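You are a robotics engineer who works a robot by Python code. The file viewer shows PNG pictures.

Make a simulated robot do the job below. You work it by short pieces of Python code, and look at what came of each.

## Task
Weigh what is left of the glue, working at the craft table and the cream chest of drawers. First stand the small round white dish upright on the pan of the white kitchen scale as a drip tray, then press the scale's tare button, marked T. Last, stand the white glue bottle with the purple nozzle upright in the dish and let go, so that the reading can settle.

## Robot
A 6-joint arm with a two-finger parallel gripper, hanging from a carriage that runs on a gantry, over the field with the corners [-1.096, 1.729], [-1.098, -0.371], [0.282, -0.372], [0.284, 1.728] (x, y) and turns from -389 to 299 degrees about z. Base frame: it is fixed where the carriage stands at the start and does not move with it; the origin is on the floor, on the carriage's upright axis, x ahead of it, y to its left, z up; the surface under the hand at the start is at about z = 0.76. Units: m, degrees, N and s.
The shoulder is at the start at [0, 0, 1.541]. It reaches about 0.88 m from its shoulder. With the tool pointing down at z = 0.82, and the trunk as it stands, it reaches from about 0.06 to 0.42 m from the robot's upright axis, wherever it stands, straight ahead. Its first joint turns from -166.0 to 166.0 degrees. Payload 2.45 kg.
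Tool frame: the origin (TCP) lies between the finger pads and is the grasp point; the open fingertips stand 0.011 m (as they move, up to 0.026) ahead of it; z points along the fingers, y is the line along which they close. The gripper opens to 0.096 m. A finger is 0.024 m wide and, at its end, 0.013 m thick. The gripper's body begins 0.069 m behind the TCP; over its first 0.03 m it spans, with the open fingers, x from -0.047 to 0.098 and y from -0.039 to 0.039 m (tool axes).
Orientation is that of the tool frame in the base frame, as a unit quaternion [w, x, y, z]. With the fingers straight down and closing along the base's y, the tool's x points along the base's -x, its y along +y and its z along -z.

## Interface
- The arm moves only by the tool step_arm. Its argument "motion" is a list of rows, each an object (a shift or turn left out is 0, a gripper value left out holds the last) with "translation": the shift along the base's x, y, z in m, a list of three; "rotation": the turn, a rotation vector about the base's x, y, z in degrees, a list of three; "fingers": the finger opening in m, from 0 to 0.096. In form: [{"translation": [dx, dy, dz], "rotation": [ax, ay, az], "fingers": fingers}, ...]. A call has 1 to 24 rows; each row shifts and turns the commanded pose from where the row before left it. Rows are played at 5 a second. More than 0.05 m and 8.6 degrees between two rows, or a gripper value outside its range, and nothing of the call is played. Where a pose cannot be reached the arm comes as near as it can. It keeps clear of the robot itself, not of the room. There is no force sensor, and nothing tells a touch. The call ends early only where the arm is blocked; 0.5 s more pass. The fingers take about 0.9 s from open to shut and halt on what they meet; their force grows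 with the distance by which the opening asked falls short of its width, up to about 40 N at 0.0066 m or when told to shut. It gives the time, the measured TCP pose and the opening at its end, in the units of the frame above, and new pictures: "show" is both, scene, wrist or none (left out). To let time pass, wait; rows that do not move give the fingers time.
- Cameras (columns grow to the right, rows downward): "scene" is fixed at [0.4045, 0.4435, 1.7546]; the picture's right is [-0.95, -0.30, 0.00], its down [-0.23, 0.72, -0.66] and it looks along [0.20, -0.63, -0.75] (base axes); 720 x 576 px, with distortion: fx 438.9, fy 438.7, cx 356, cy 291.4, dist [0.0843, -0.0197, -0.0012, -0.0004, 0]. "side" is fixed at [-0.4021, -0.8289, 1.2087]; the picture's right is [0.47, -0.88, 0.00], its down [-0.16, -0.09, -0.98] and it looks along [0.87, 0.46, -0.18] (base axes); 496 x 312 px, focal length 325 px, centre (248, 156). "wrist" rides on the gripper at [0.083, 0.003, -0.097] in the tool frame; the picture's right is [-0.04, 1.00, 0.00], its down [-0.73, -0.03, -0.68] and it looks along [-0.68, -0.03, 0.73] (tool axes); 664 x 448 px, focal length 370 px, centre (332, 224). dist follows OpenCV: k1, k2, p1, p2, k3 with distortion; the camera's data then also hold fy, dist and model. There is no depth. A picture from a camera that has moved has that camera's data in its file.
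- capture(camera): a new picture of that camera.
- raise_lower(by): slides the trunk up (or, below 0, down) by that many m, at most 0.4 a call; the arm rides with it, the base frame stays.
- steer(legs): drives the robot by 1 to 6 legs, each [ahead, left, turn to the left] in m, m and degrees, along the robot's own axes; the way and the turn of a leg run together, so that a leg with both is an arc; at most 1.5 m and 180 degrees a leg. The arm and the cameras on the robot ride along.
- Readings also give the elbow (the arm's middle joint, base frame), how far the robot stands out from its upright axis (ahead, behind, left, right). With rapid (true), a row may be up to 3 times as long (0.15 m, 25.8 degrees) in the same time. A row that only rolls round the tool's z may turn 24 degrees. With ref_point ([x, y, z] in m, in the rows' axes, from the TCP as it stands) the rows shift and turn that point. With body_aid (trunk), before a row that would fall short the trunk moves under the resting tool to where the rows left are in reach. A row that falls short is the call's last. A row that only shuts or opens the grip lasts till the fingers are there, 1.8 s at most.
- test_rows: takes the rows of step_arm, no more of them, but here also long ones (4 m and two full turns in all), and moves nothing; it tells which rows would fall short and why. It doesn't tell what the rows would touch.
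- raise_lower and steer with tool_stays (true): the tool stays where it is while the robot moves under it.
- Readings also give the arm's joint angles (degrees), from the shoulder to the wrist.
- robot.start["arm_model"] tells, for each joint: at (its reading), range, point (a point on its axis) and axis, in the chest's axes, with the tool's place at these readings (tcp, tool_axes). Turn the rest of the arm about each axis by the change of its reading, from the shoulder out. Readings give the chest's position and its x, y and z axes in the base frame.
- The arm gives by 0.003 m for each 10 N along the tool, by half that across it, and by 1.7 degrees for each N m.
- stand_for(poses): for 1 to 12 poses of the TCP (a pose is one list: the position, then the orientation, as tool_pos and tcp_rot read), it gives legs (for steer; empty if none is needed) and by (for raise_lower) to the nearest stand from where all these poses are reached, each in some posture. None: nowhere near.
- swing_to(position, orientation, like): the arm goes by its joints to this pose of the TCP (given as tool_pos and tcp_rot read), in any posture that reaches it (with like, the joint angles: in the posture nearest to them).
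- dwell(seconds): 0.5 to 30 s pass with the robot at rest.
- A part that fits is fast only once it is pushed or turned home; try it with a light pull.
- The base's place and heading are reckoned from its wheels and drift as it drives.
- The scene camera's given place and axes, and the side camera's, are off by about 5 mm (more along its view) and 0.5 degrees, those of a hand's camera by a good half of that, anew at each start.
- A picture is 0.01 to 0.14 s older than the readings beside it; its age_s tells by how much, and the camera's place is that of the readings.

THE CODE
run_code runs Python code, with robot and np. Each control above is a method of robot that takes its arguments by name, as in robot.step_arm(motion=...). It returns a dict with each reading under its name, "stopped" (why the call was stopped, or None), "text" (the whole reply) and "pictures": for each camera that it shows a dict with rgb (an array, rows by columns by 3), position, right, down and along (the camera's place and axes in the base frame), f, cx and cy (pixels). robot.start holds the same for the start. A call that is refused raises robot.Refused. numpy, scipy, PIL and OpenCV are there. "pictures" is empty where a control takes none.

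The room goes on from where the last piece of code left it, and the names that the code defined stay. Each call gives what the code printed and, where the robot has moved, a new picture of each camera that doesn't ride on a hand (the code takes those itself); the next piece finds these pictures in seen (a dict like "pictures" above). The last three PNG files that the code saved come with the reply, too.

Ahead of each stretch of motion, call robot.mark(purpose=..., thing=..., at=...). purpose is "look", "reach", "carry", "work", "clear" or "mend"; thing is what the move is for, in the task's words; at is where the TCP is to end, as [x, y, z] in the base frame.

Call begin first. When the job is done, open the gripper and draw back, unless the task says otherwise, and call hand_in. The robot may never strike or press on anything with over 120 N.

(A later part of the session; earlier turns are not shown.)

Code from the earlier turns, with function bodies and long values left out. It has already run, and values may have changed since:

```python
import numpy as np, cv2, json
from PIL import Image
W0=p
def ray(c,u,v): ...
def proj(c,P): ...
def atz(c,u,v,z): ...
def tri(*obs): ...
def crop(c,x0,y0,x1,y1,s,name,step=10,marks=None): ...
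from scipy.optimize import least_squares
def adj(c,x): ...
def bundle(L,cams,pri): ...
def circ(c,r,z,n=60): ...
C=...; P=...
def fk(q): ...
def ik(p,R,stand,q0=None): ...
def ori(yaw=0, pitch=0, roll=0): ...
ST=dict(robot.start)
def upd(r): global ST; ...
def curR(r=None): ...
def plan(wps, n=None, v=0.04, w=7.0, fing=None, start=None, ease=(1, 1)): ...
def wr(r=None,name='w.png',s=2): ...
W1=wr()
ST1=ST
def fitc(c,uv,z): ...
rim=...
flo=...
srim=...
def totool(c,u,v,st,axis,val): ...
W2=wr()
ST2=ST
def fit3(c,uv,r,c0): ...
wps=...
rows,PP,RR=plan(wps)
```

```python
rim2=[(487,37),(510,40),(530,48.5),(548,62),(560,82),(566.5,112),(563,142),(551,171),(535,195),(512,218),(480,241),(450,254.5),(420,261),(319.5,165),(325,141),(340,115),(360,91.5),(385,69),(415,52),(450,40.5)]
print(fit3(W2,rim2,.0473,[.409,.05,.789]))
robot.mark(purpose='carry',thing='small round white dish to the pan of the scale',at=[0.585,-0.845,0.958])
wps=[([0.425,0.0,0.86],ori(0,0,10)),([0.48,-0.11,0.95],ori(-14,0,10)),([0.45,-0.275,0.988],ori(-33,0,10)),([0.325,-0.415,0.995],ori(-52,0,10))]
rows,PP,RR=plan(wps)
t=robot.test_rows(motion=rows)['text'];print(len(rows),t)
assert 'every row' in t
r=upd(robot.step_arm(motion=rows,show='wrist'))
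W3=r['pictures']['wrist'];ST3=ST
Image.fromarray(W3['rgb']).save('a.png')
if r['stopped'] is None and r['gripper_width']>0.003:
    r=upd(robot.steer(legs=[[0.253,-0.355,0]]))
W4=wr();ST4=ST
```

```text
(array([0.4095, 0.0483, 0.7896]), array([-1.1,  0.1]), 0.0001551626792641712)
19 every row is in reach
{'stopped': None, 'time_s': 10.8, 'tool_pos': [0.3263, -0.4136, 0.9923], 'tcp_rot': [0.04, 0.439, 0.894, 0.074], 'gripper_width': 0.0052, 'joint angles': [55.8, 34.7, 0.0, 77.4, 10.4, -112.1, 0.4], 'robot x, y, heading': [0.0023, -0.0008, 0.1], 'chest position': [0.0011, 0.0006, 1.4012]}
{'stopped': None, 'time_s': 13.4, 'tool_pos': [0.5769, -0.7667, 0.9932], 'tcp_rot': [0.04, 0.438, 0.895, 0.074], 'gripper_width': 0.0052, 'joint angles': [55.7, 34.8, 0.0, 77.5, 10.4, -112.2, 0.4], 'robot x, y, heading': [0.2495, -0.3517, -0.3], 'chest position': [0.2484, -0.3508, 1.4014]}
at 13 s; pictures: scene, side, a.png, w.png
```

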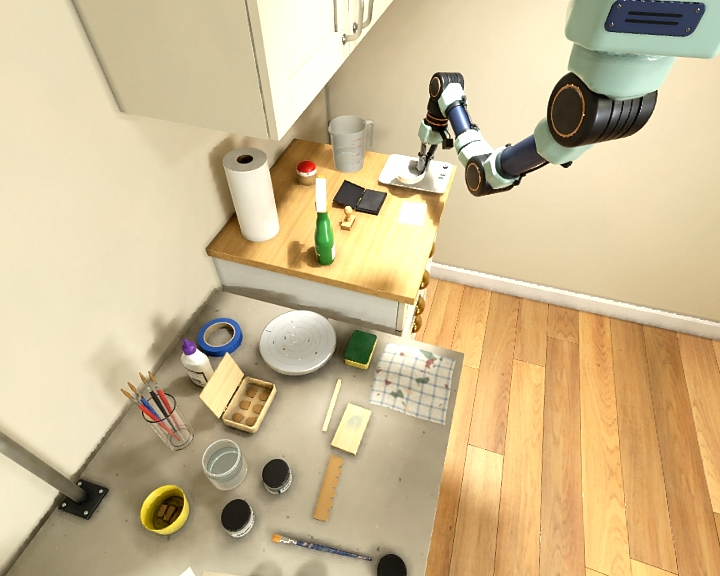

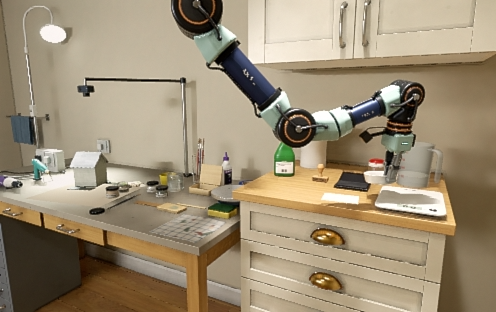

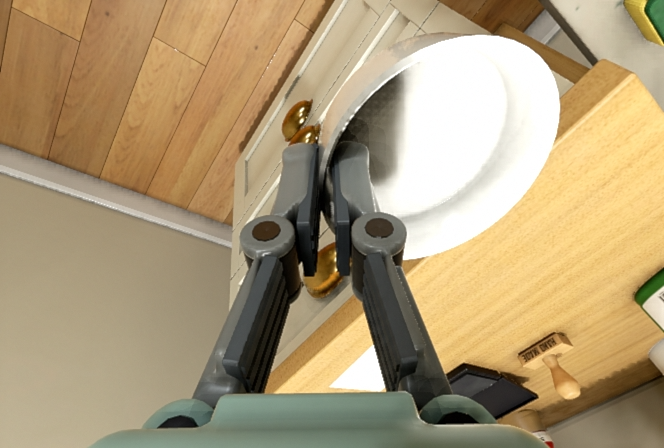

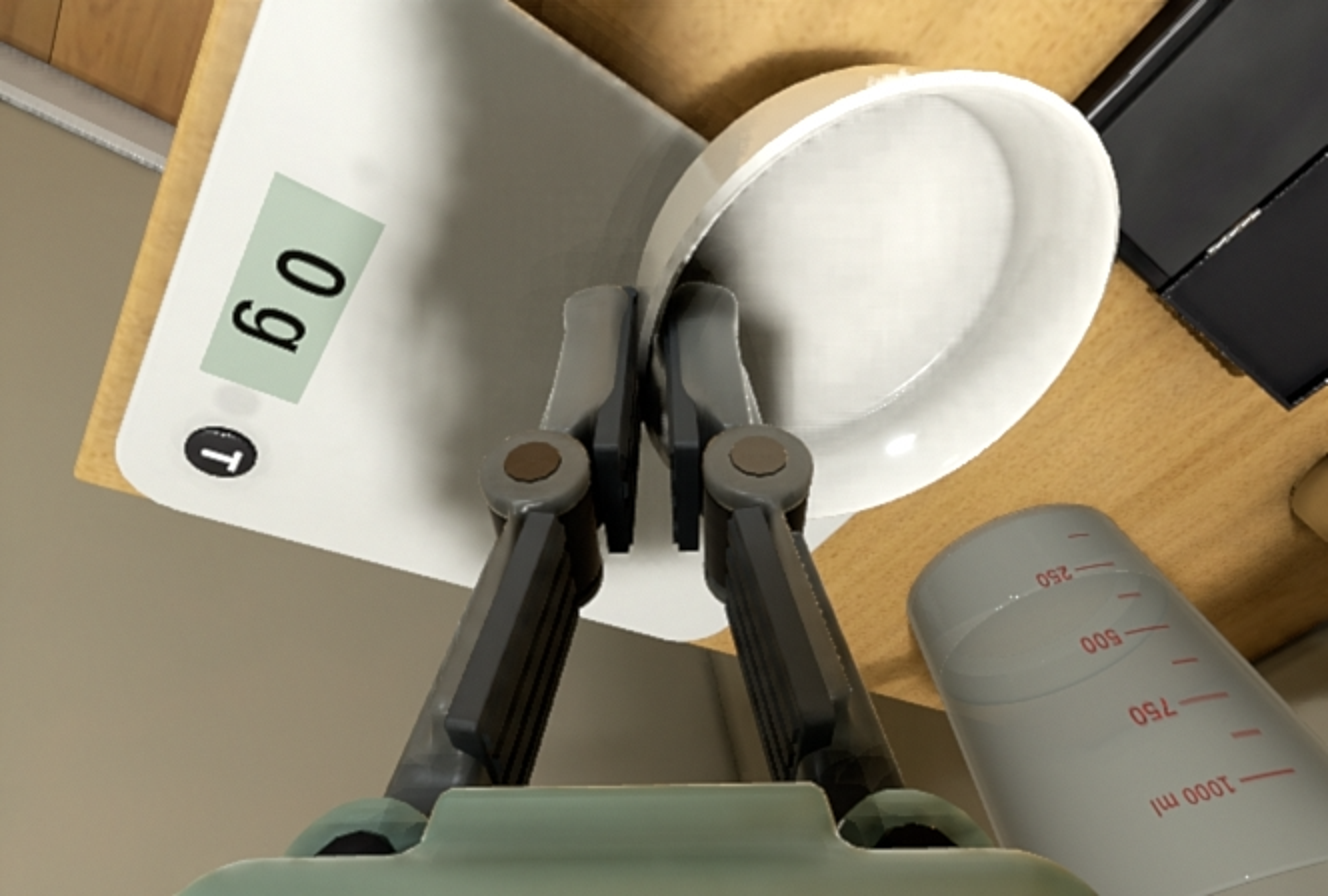

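```python
S4=seen['scene'];D4=seen['side']
crop(W4,310,25,580,275,4,'a.png')
crop(W4,20,60,260,290,5,'b.png')
crop(D4,345,130,465,230,10,'c.png')
```

```text
at 13 s; pictures: a.png, b.png, c.png
```

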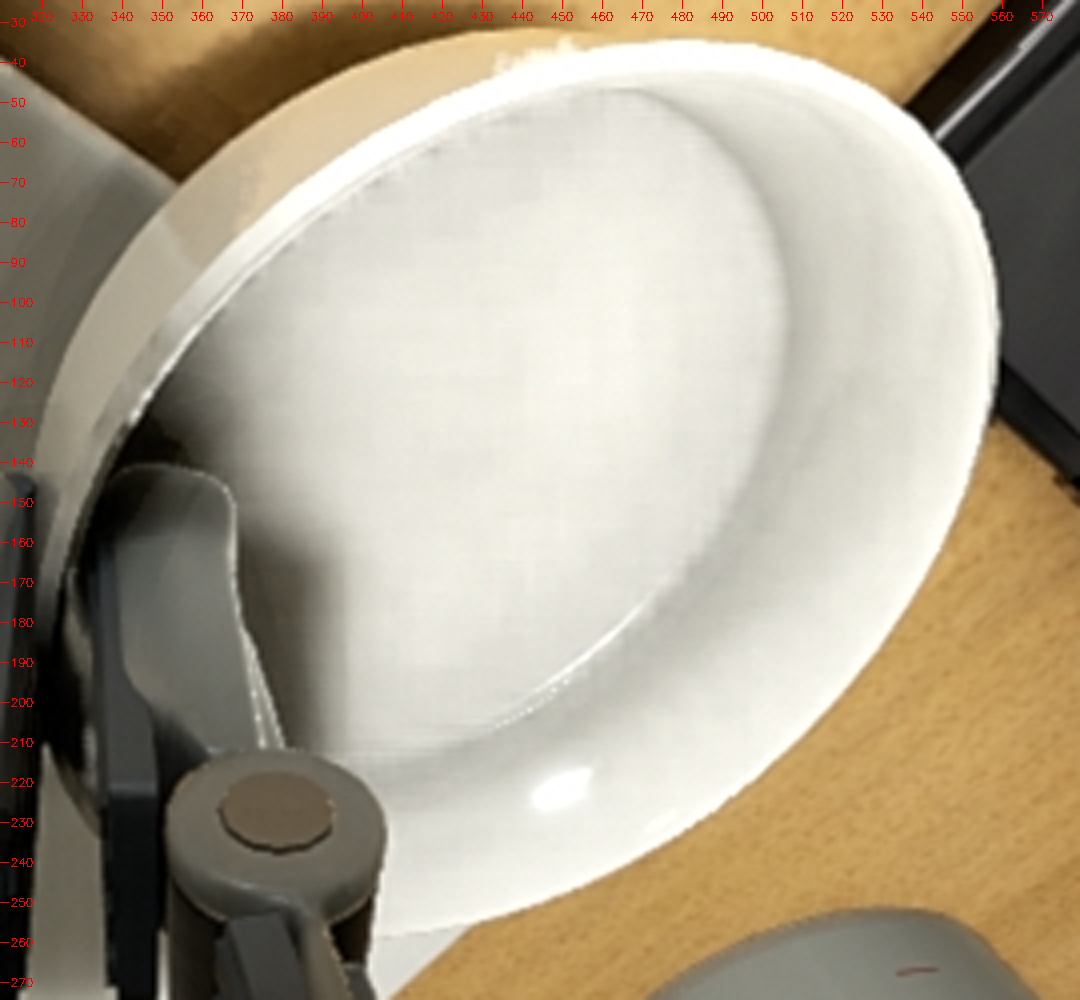

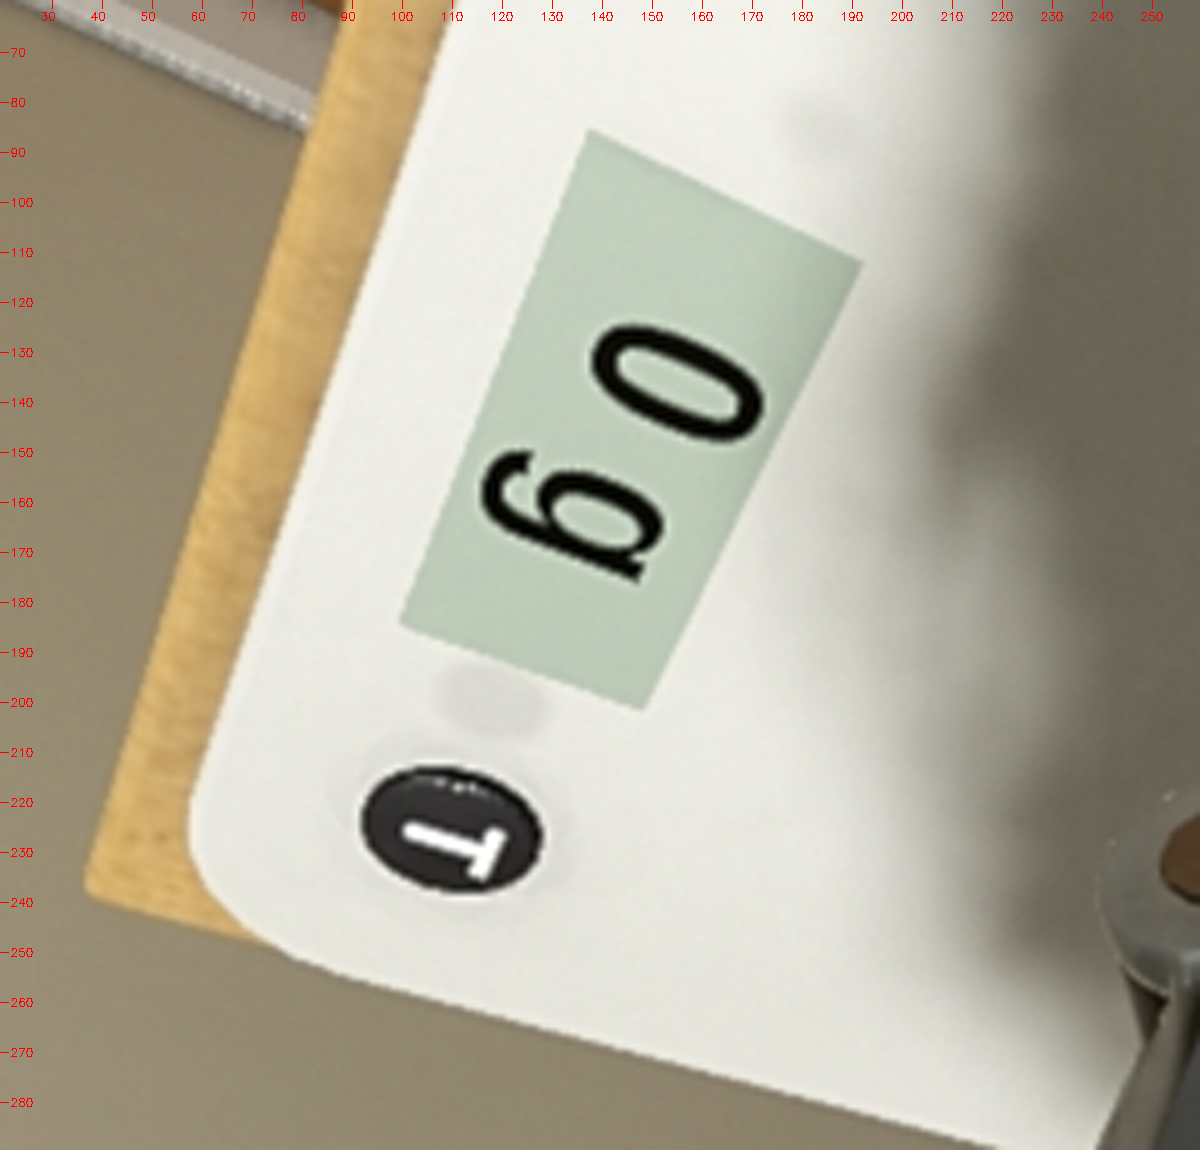

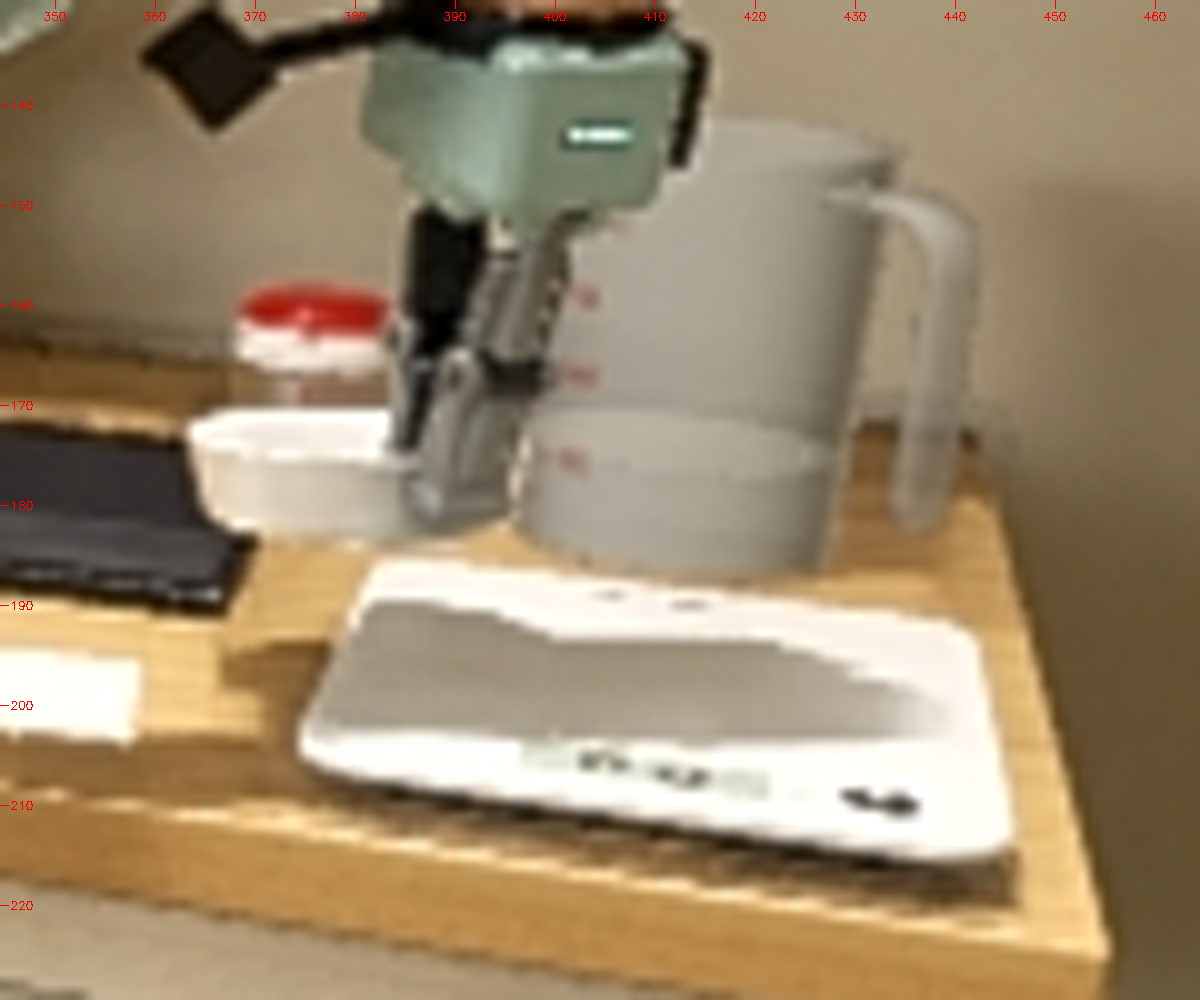

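```python
rim4=[(483,34),(505,37),(525,45),(542,58),(554,78),(559.5,106),(556,136),(545,165),(530,190),(508,213),(480,233.5),(450,248),(420,257),(320,172),(326,147),(340,121),(360,95),(385,70.5),(415,51),(450,38.5)]
cd,nd,e=fit3(W4,rim4,.0473,[.61,-.74,.984]);print(cd,nd,e)
R4=curR(ST4);p4=np.array(ST4['tool_pos'])
n4=np.array([*np.radians(nd),1]);n4/=np.linalg.norm(n4)
print('in tool',R4.T@(cd-p4),R4.T@n4)
cd2,nd2,_=fit3(W2,rim2,.0473,[.409,.05,.789]);n2=np.array([*np.radians(nd2),1]);print('at grasp',curR(ST2).T@(cd2-ST2['tool_pos']),curR(ST2).T@n2)
print('button',tri((W4,110.5,227.5),(C['S'],445,166.3),(C['D'],432.5,209.6)),tri((W4,110.5,227.5),(C['D'],432.5,209.6)))
print('corner',tri((W4,36,238),(C['S'],456.5,165),(C['D'],455.5,223.5)))
for z in(.916,.92,.924):
    print(z,'btn',atz(W4,110.5,227.5,z+.002).round(4),'disp',[atz(W4,u,v,z)[:2].round(4).tolist() for u,v in[(137.3,85),(192.3,112),(148.3,201.7),(99.3,184)]])
    print('  edges',[atz(W4,u,v,z)[:2].round(4).tolist() for u,v in[(130,0),(60,212),(90,255),(237,294),(325,317),(256,0),(354,70),(425,258),(407,274)]])
print([atz(C['D'],u,v,.92)[:2].round(4).tolist() for u,v in[(397,203),(396.3,205.7),(421.5,206.8),(421.5,209.5)]])
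```

```text
[ 0.61   -0.7376  0.9806] [2.  3.3] 0.00025870375187219693
in tool [0.0027806  0.04126125 0.01977264] [ 0.01728335  0.22901771 -0.97326881]
at grasp [-0.00062422  0.04188678  0.01667687] [ 0.02281428  0.18105238 -0.98339777]
button (array([ 0.5177, -0.8778,  0.9219]), [0.0008, 0.0009, 0.0002]) (array([ 0.517 , -0.8776,  0.9219]), [0.0001, 0.0001])
corner (array([ 0.4842, -0.9255,  0.904 ]), [0.0025, 0.001, 0.0019])
0.916 btn [ 0.517  -0.8814  0.918 ] disp [[0.5047, -0.7943], [0.5293, -0.7943], [0.5289, -0.8558], [0.5045, -0.8554]]
  edges [[0.4927, -0.763], [0.4921, -0.8833], [0.5128, -0.9107], [0.6086, -0.9113], [0.688, -0.9114], [0.5325, -0.7366], [0.5839, -0.7371], [0.7164, -0.8184], [0.7163, -0.8385]]
0.92 btn [ 0.5169 -0.8774  0.922 ] disp [[0.5049, -0.7923], [0.5289, -0.7923], [0.5286, -0.8524], [0.5047, -0.852]]
  edges [[0.4932, -0.7617], [0.4926, -0.8792], [0.5129, -0.9061], [0.6064, -0.9066], [0.684, -0.9067], [0.532, -0.7359], [0.5823, -0.7364], [0.7117, -0.8158], [0.7116, -0.8355]]
0.924 btn [ 0.5169 -0.8733  0.926 ] disp [[0.5051, -0.7903], [0.5286, -0.7903], [0.5283, -0.849], [0.5049, -0.8486]]
  edges [[0.4937, -0.7604], [0.4931, -0.8752], [0.5129, -0.9014], [0.6042, -0.9019], [0.68, -0.902], [0.5316, -0.7352], [0.5807, -0.7357], [0.7071, -0.8132], [0.707, -0.8325]]
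[[0.5384, -0.7935], [0.5132, -0.7933], [0.5343, -0.8529], [0.5109, -0.8529]]
at 13 s; pictures: none, as the robot has not moved
```

```python
Rp=ori(-55,0,13)
tp=np.array([0.579,-0.848,0.9578])
rows,PP,RR=plan([(tp+[0,0.012,0.024],Rp),(tp+[0,0,0.008],Rp)],n=6,ease=(1,0))
rows+=[{'translation':[0,0,-0.005]},{'translation':[0,0,-0.003]}]
t=robot.test_rows(motion=rows)['text'];print(len(rows),t)
assert 'every row' in t
r=upd(robot.step_arm(motion=rows))
W5=wr();ST5=ST
```

```text
8 every row is in reach
{'stopped': None, 'time_s': 15.4, 'tool_pos': [0.5767, -0.8479, 0.9574], 'tcp_rot': [0.054, 0.46, 0.881, 0.101], 'gripper_width': 0.0052, 'joint angles': [61.3, 49.2, 0.0, 43.2, 13.0, -93.8, -5.5], 'robot x, y, heading': [0.2496, -0.352, -0.3], 'chest position': [0.2486, -0.3513, 1.4014]}
at 15 s; pictures: scene, side, w.png
```

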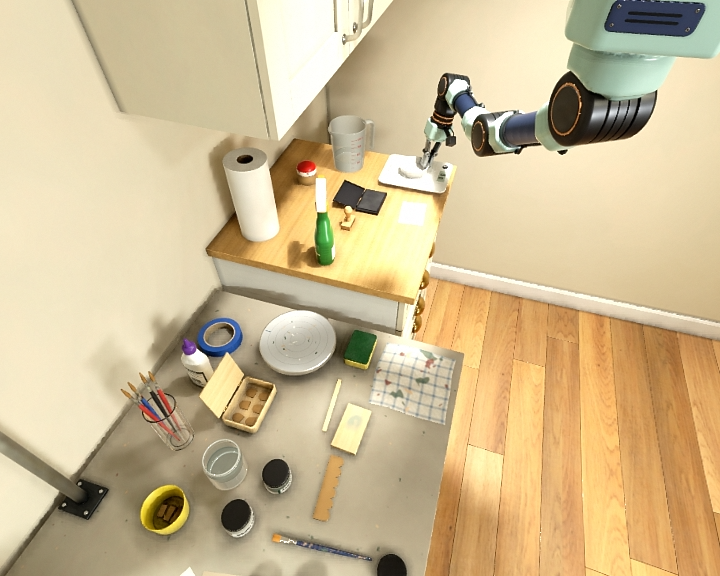

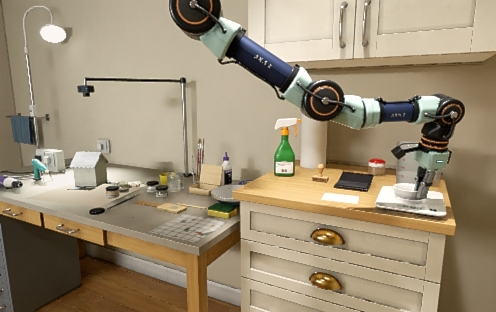

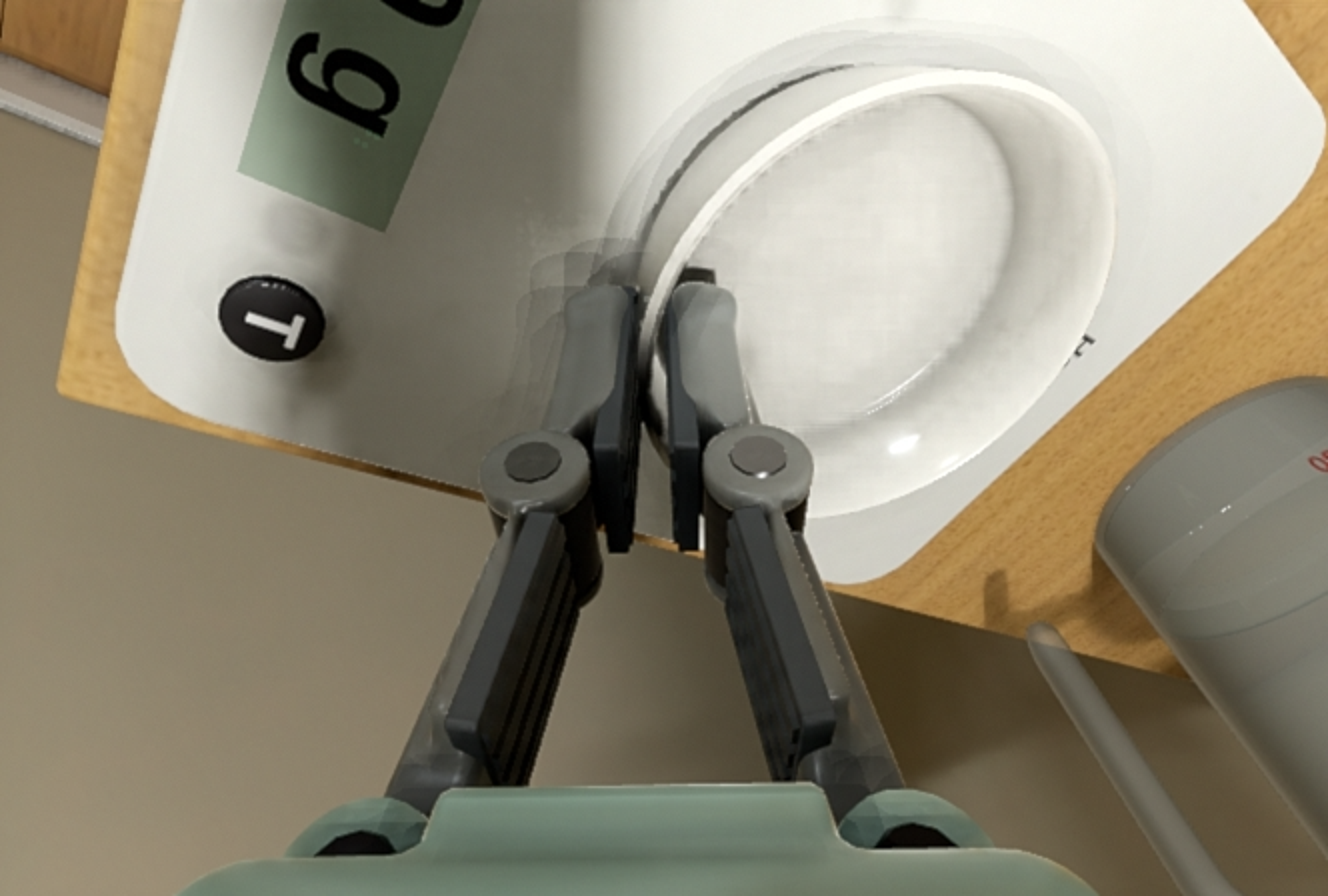

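```python
crop(W5,20,0,260,230,5,'b.png')
crop(seen['side'],365,160,455,225,12,'c.png')
print(tri((W4,148.3,201.7),(W5,192.7,115.7)),tri((W4,99.3,184),(W5,118.7,85.7)),tri((W4,110.5,227.5),(W5,136,161)),tri((W4,36,238),(W5,28,195)))
print(fit3(W5,rim4,.0473,[.61,-.82,.95]))
```

```text
(array([ 0.5296, -0.8515,  0.9213]), [0.0011, 0.0011]) (array([ 0.5056, -0.8532,  0.9185]), [0.001, 0.001]) (array([ 0.5177, -0.8771,  0.9223]), [0.0008, 0.0008]) (array([ 0.4834, -0.9272,  0.8994]), [0.0009, 0.0009])
(array([ 0.6152, -0.8205,  0.948 ]), array([-0.5,  0.9]), 0.00025870506640677686)
at 15 s; pictures: b.png, c.png
```

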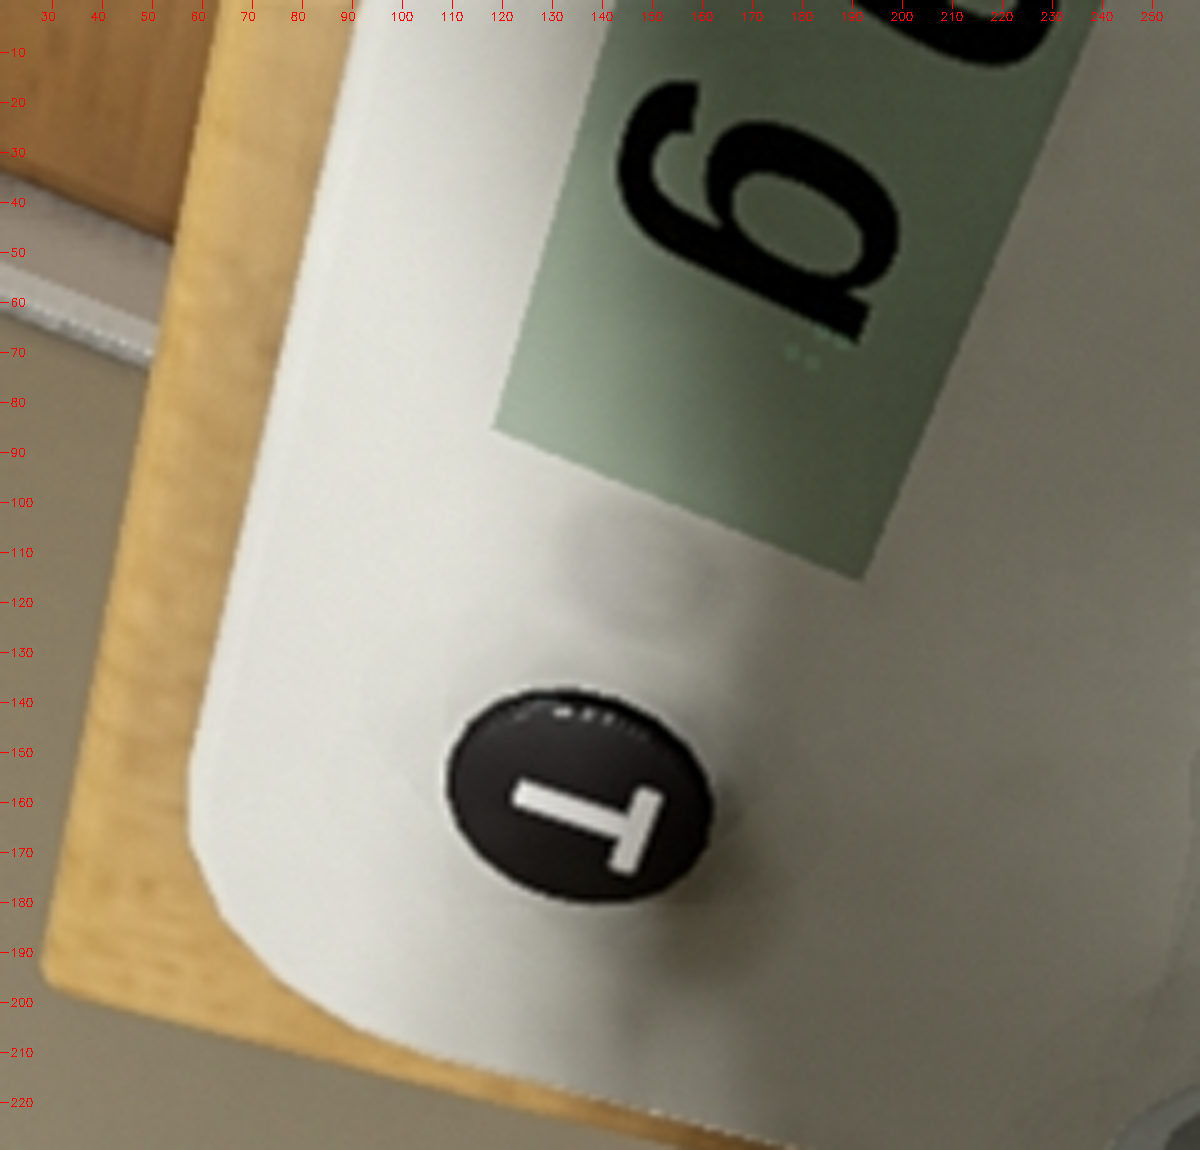

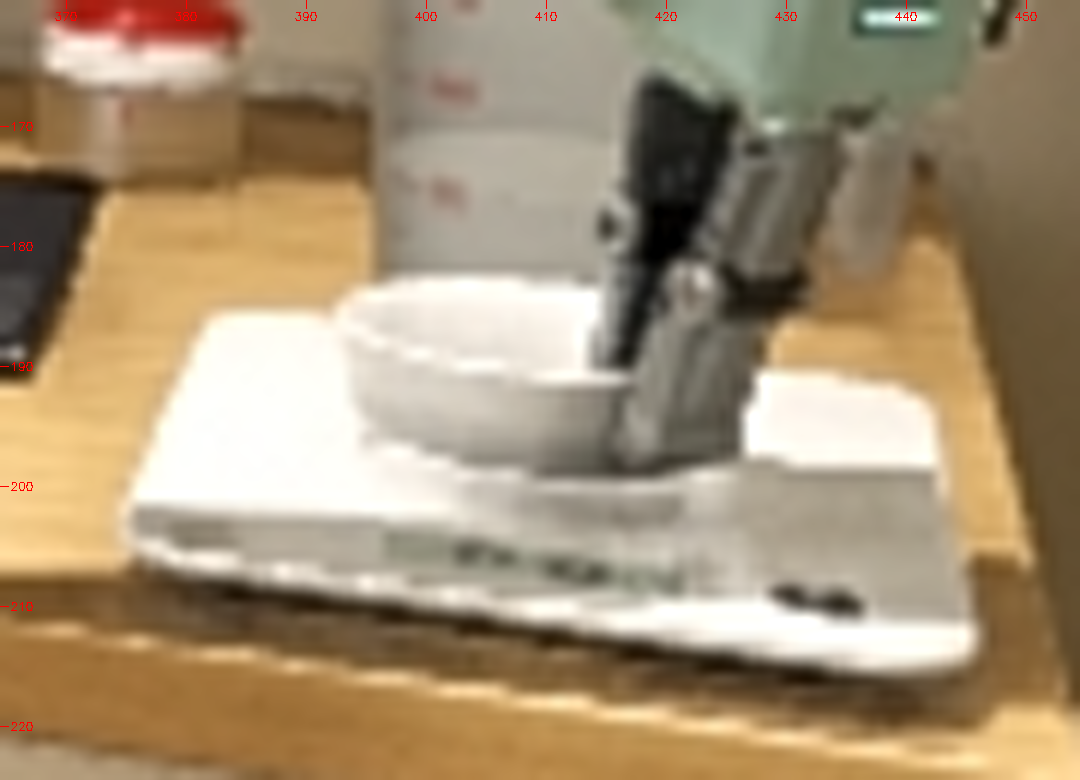

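```python
def pair(c,st,l,r_,w):
    def f(x): 
        R=curR(st);p=np.array(st['tool_pos'])
        return np.r_[proj(c,p+R@[x[0],x[1]-w/2,x[2]])[0]-l,proj(c,p+R@[x[0],x[1]+w/2,x[2]])[0]-r_]
    s=least_squares(f,[0,0,0]);return s.x.round(4),s.fun.round(1)
print(pair(W1,ST1,(269,145),(381,141.5),.0401),pair(W1,ST1,(277.5,196),(378,193),.0401))
print(pair(W0,robot.start,(181,171),(471,161.5),.0957),pair(W0,robot.start,(198,222),(456.5,216),.0957))
rows=[{'translation':[0,0,-0.002]},{}]
r=upd(robot.step_arm(motion=rows,show='wrist'))
Image.fromarray(r['pictures']['wrist']['rgb']).save('a.png')
robot.mark(purpose='clear',thing='small round white dish',at=[0.572,-0.851,0.987])
rows=[{'fingers':0.012},{'fingers':0.022},{}]
p0=np.array(ST['tool_pos']);R0=curR()
rows+=plan([(p0-0.032*R0[:,2],R0)],n=3,ease=(1,0))[0]
r=upd(robot.step_arm(motion=rows))
robot.mark(purpose='reach',thing='tare button marked T',at=[0.5177,-0.877,0.948])
Rb=ori(-60,0,0)
rows,_,_=plan([([0.535,-0.868,0.985],ori(-58,0,4)),([0.5177,-0.877,0.968],Rb)],n=6,fing=(0.022,0.0,0.1,0.7))
r=upd(robot.step_arm(motion=rows))
W6=wr();ST6=ST
```

```text
(array([ 0.0144, -0.0013,  0.0192]), array([ 0. ,  0.3, -0. , -0.3])) (array([-0.0085, -0.0014,  0.0188]), array([ 0. ,  0.1, -0. , -0.1]))
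(array([ 0.0152, -0.0012,  0.0043]), array([-0. , -0.2,  0. ,  0.1])) (array([-0.0076, -0.0018,  0.0035]), array([ 0. ,  0.7, -0. , -0.7]))
{'stopped': None, 'time_s': 15.9, 'tool_pos': [0.5781, -0.8486, 0.957], 'tcp_rot': [0.054, 0.46, 0.881, 0.102], 'gripper_width': 0.0052, 'joint angles': [61.3, 49.4, 0.0, 42.7, 13.1, -93.5, -5.5], 'robot x, y, heading': [0.2496, -0.352, -0.3], 'chest position': [0.2486, -0.3513, 1.4014]}
{'stopped': None, 'time_s': 18.0, 'tool_pos': [0.5718, -0.8499, 0.9872], 'tcp_rot': [0.051, 0.46, 0.881, 0.099], 'gripper_width': 0.0218, 'joint angles': [61.9, 49.1, 0.0, 49.0, 12.9, -99.5, -4.8], 'robot x, y, heading': [0.2496, -0.352, -0.3], 'chest position': [0.2486, -0.3513, 1.4014]}
{'stopped': None, 'time_s': 19.7, 'tool_pos': [0.5181, -0.8786, 0.969], 'tcp_rot': [0.001, 0.501, 0.866, 0.001], 'gripper_width': 0.0002, 'joint angles': [63.1, 47.0, 0.0, 50.5, 0.3, -97.4, -3.1], 'robot x, y, heading': [0.2496, -0.352, -0.3], 'chest position': [0.2486, -0.3513, 1.4014]}
at 20 s; pictures: scene, side, a.png, w.png
```

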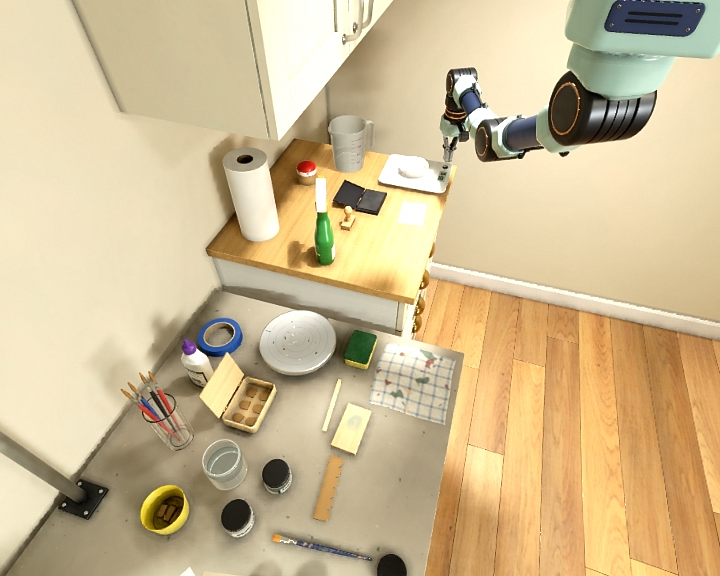

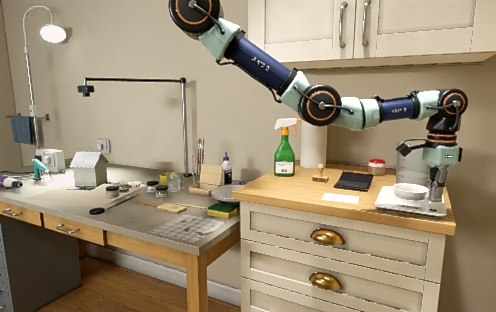

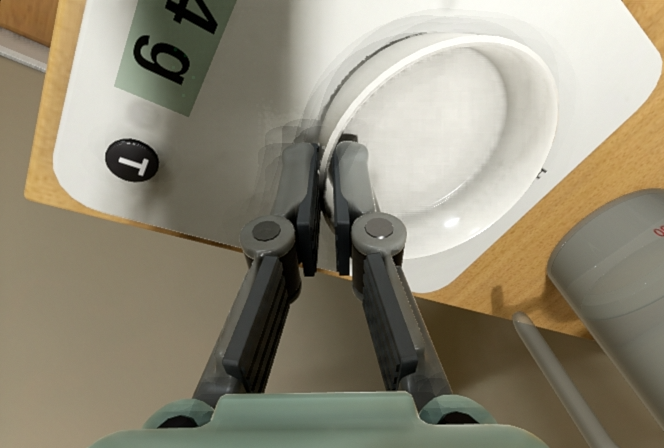

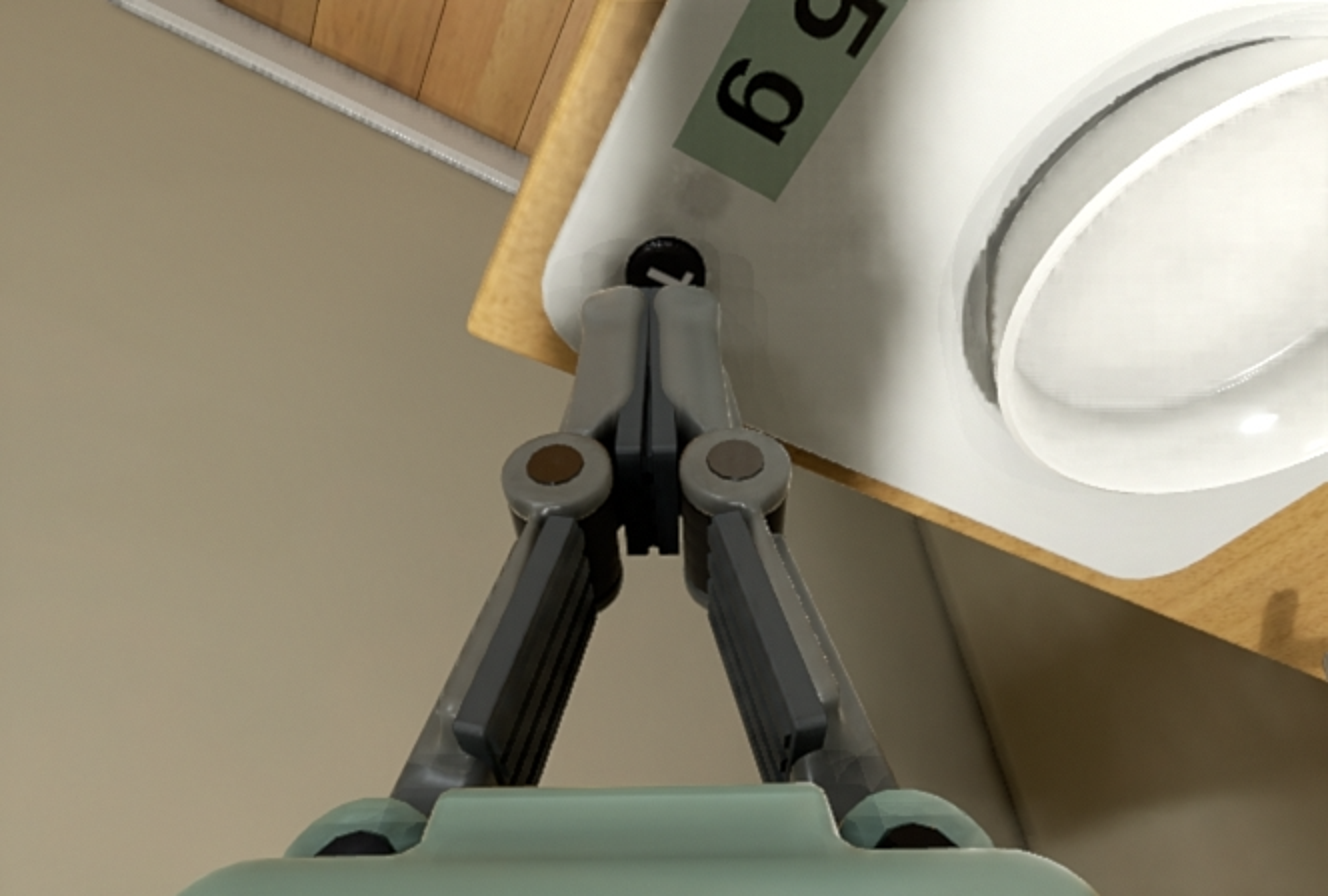

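```python
crop(W6,260,100,400,200,8,'a.png')
D6=seen['side']
b=atz(W6,333,138,.9223);print(b,tri((W6,333,138),(W4,110.5,227.5),(W5,136,161)))
R6=curR();p6=np.array(ST['tool_pos']);print('button in tool',R6.T@(b-p6))
pts=[p6+R6@[x,y,z] for x in(-.012,.012) for y in(-.013,.013) for z in (.022,)]
crop(D6,415,180,460,220,24,'b.png',marks=proj(C['D'],pts+[b]))
print(fit3(W6,[(664,31),(620,48),(580,72),(540,107),(510,148),(499.5,185),(505,213),(530,237),(575,246),(620,241),(660,228)],.0473,[.615,-.82,.948]))
```

```text
[ 0.5175516  -0.87627273  0.9223    ] (array([ 0.5176, -0.8762,  0.9231]), [0.0004, 0.0007, 0.0009])
button in tool [0.00232494 0.00055713 0.04670001]
(array([ 0.6144, -0.8196,  0.9483]), array([-0.7, -1.1]), 8.194778651712036e-05)
at 20 s; pictures: a.png, b.png
```

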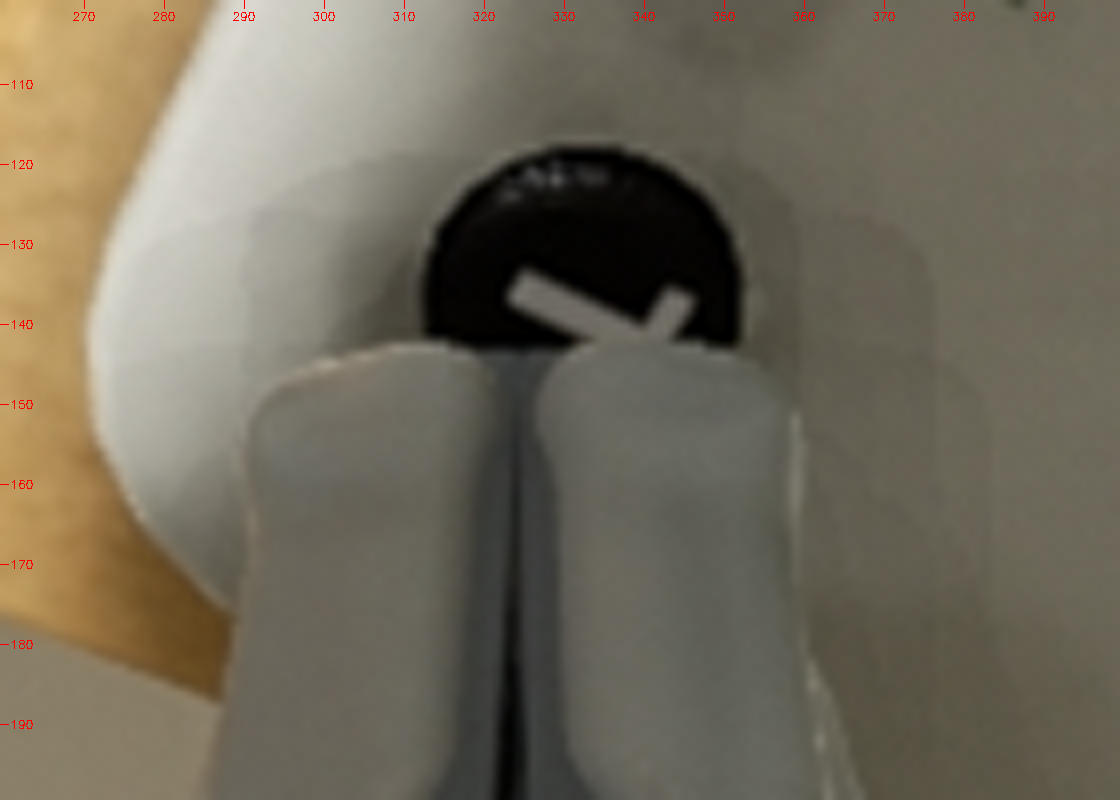

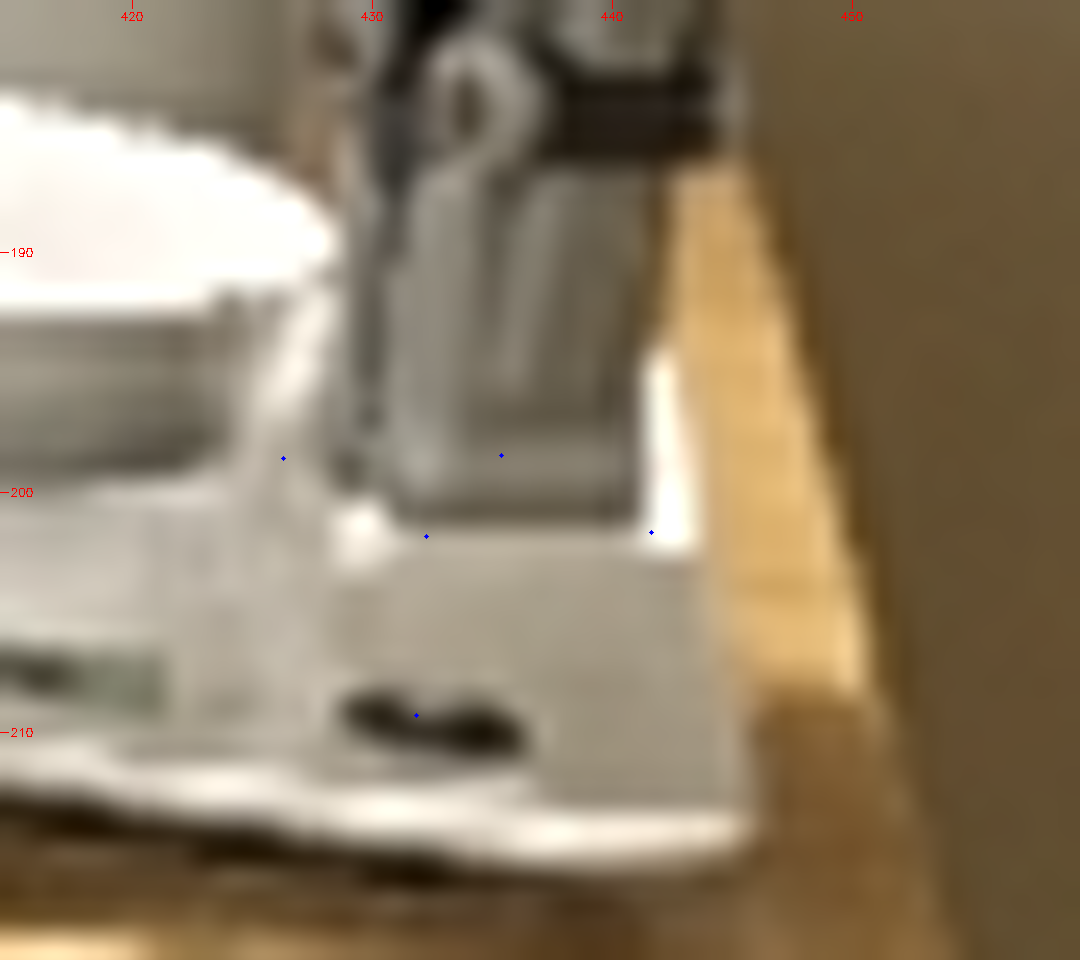

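```python
robot.mark(purpose='work',thing='tare button marked T',at=[0.5195,-0.878,0.942])
d=R6@[-0.0007,0.002,0]
rows=[{'translation':[d[0],d[1],-0.010]},{'translation':[0,0,-0.009]},{'translation':[0,0,-0.005]},{'translation':[0,0,-0.003]},{}]
r=upd(robot.step_arm(motion=rows))
W7=wr();ST7=ST
crop(seen['side'],385,180,460,220,16,'b.png') if False else None
```

```text
{'stopped': None, 'time_s': 20.7, 'tool_pos': [0.5202, -0.8793, 0.9427], 'tcp_rot': [0.001, 0.499, 0.866, 0.002], 'gripper_width': 0.0002, 'joint angles': [63.0, 47.5, 0.0, 44.9, 0.3, -92.4, -3.0], 'robot x, y, heading': [0.2497, -0.352, -0.3], 'chest position': [0.2488, -0.3512, 1.4015]}
at 21 s; pictures: scene, side, w.png
```

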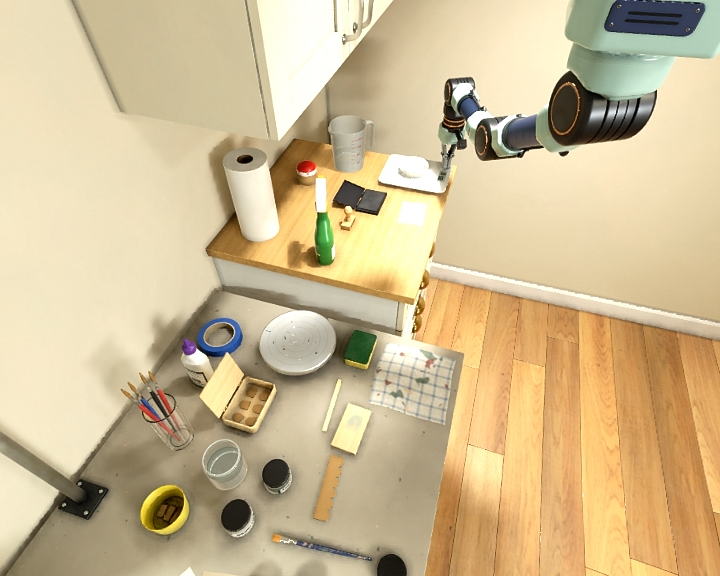

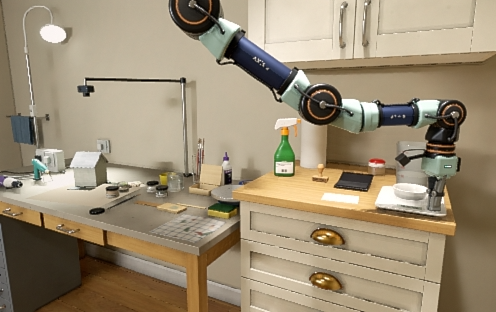

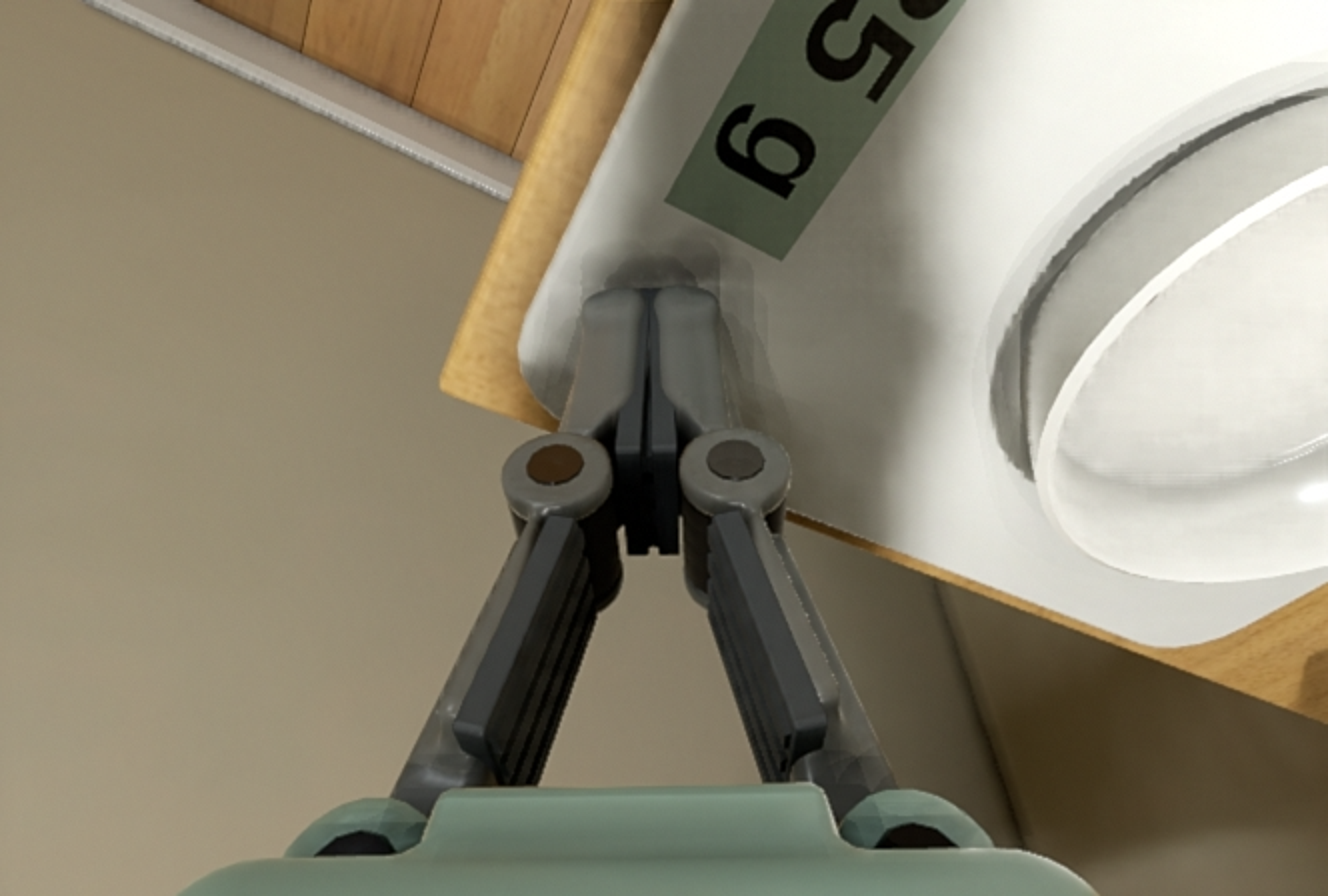

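```python
r=robot.capture(camera='wrist');print(r['text'],r['taken'])
W8=r['pictures']['wrist']
crop(W8,250,0,490,220,5,'a.png')
crop(seen['side'],385,180,460,220,16,'b.png')
```

```text
taken
at 21 s; pictures: a.png, b.png
```

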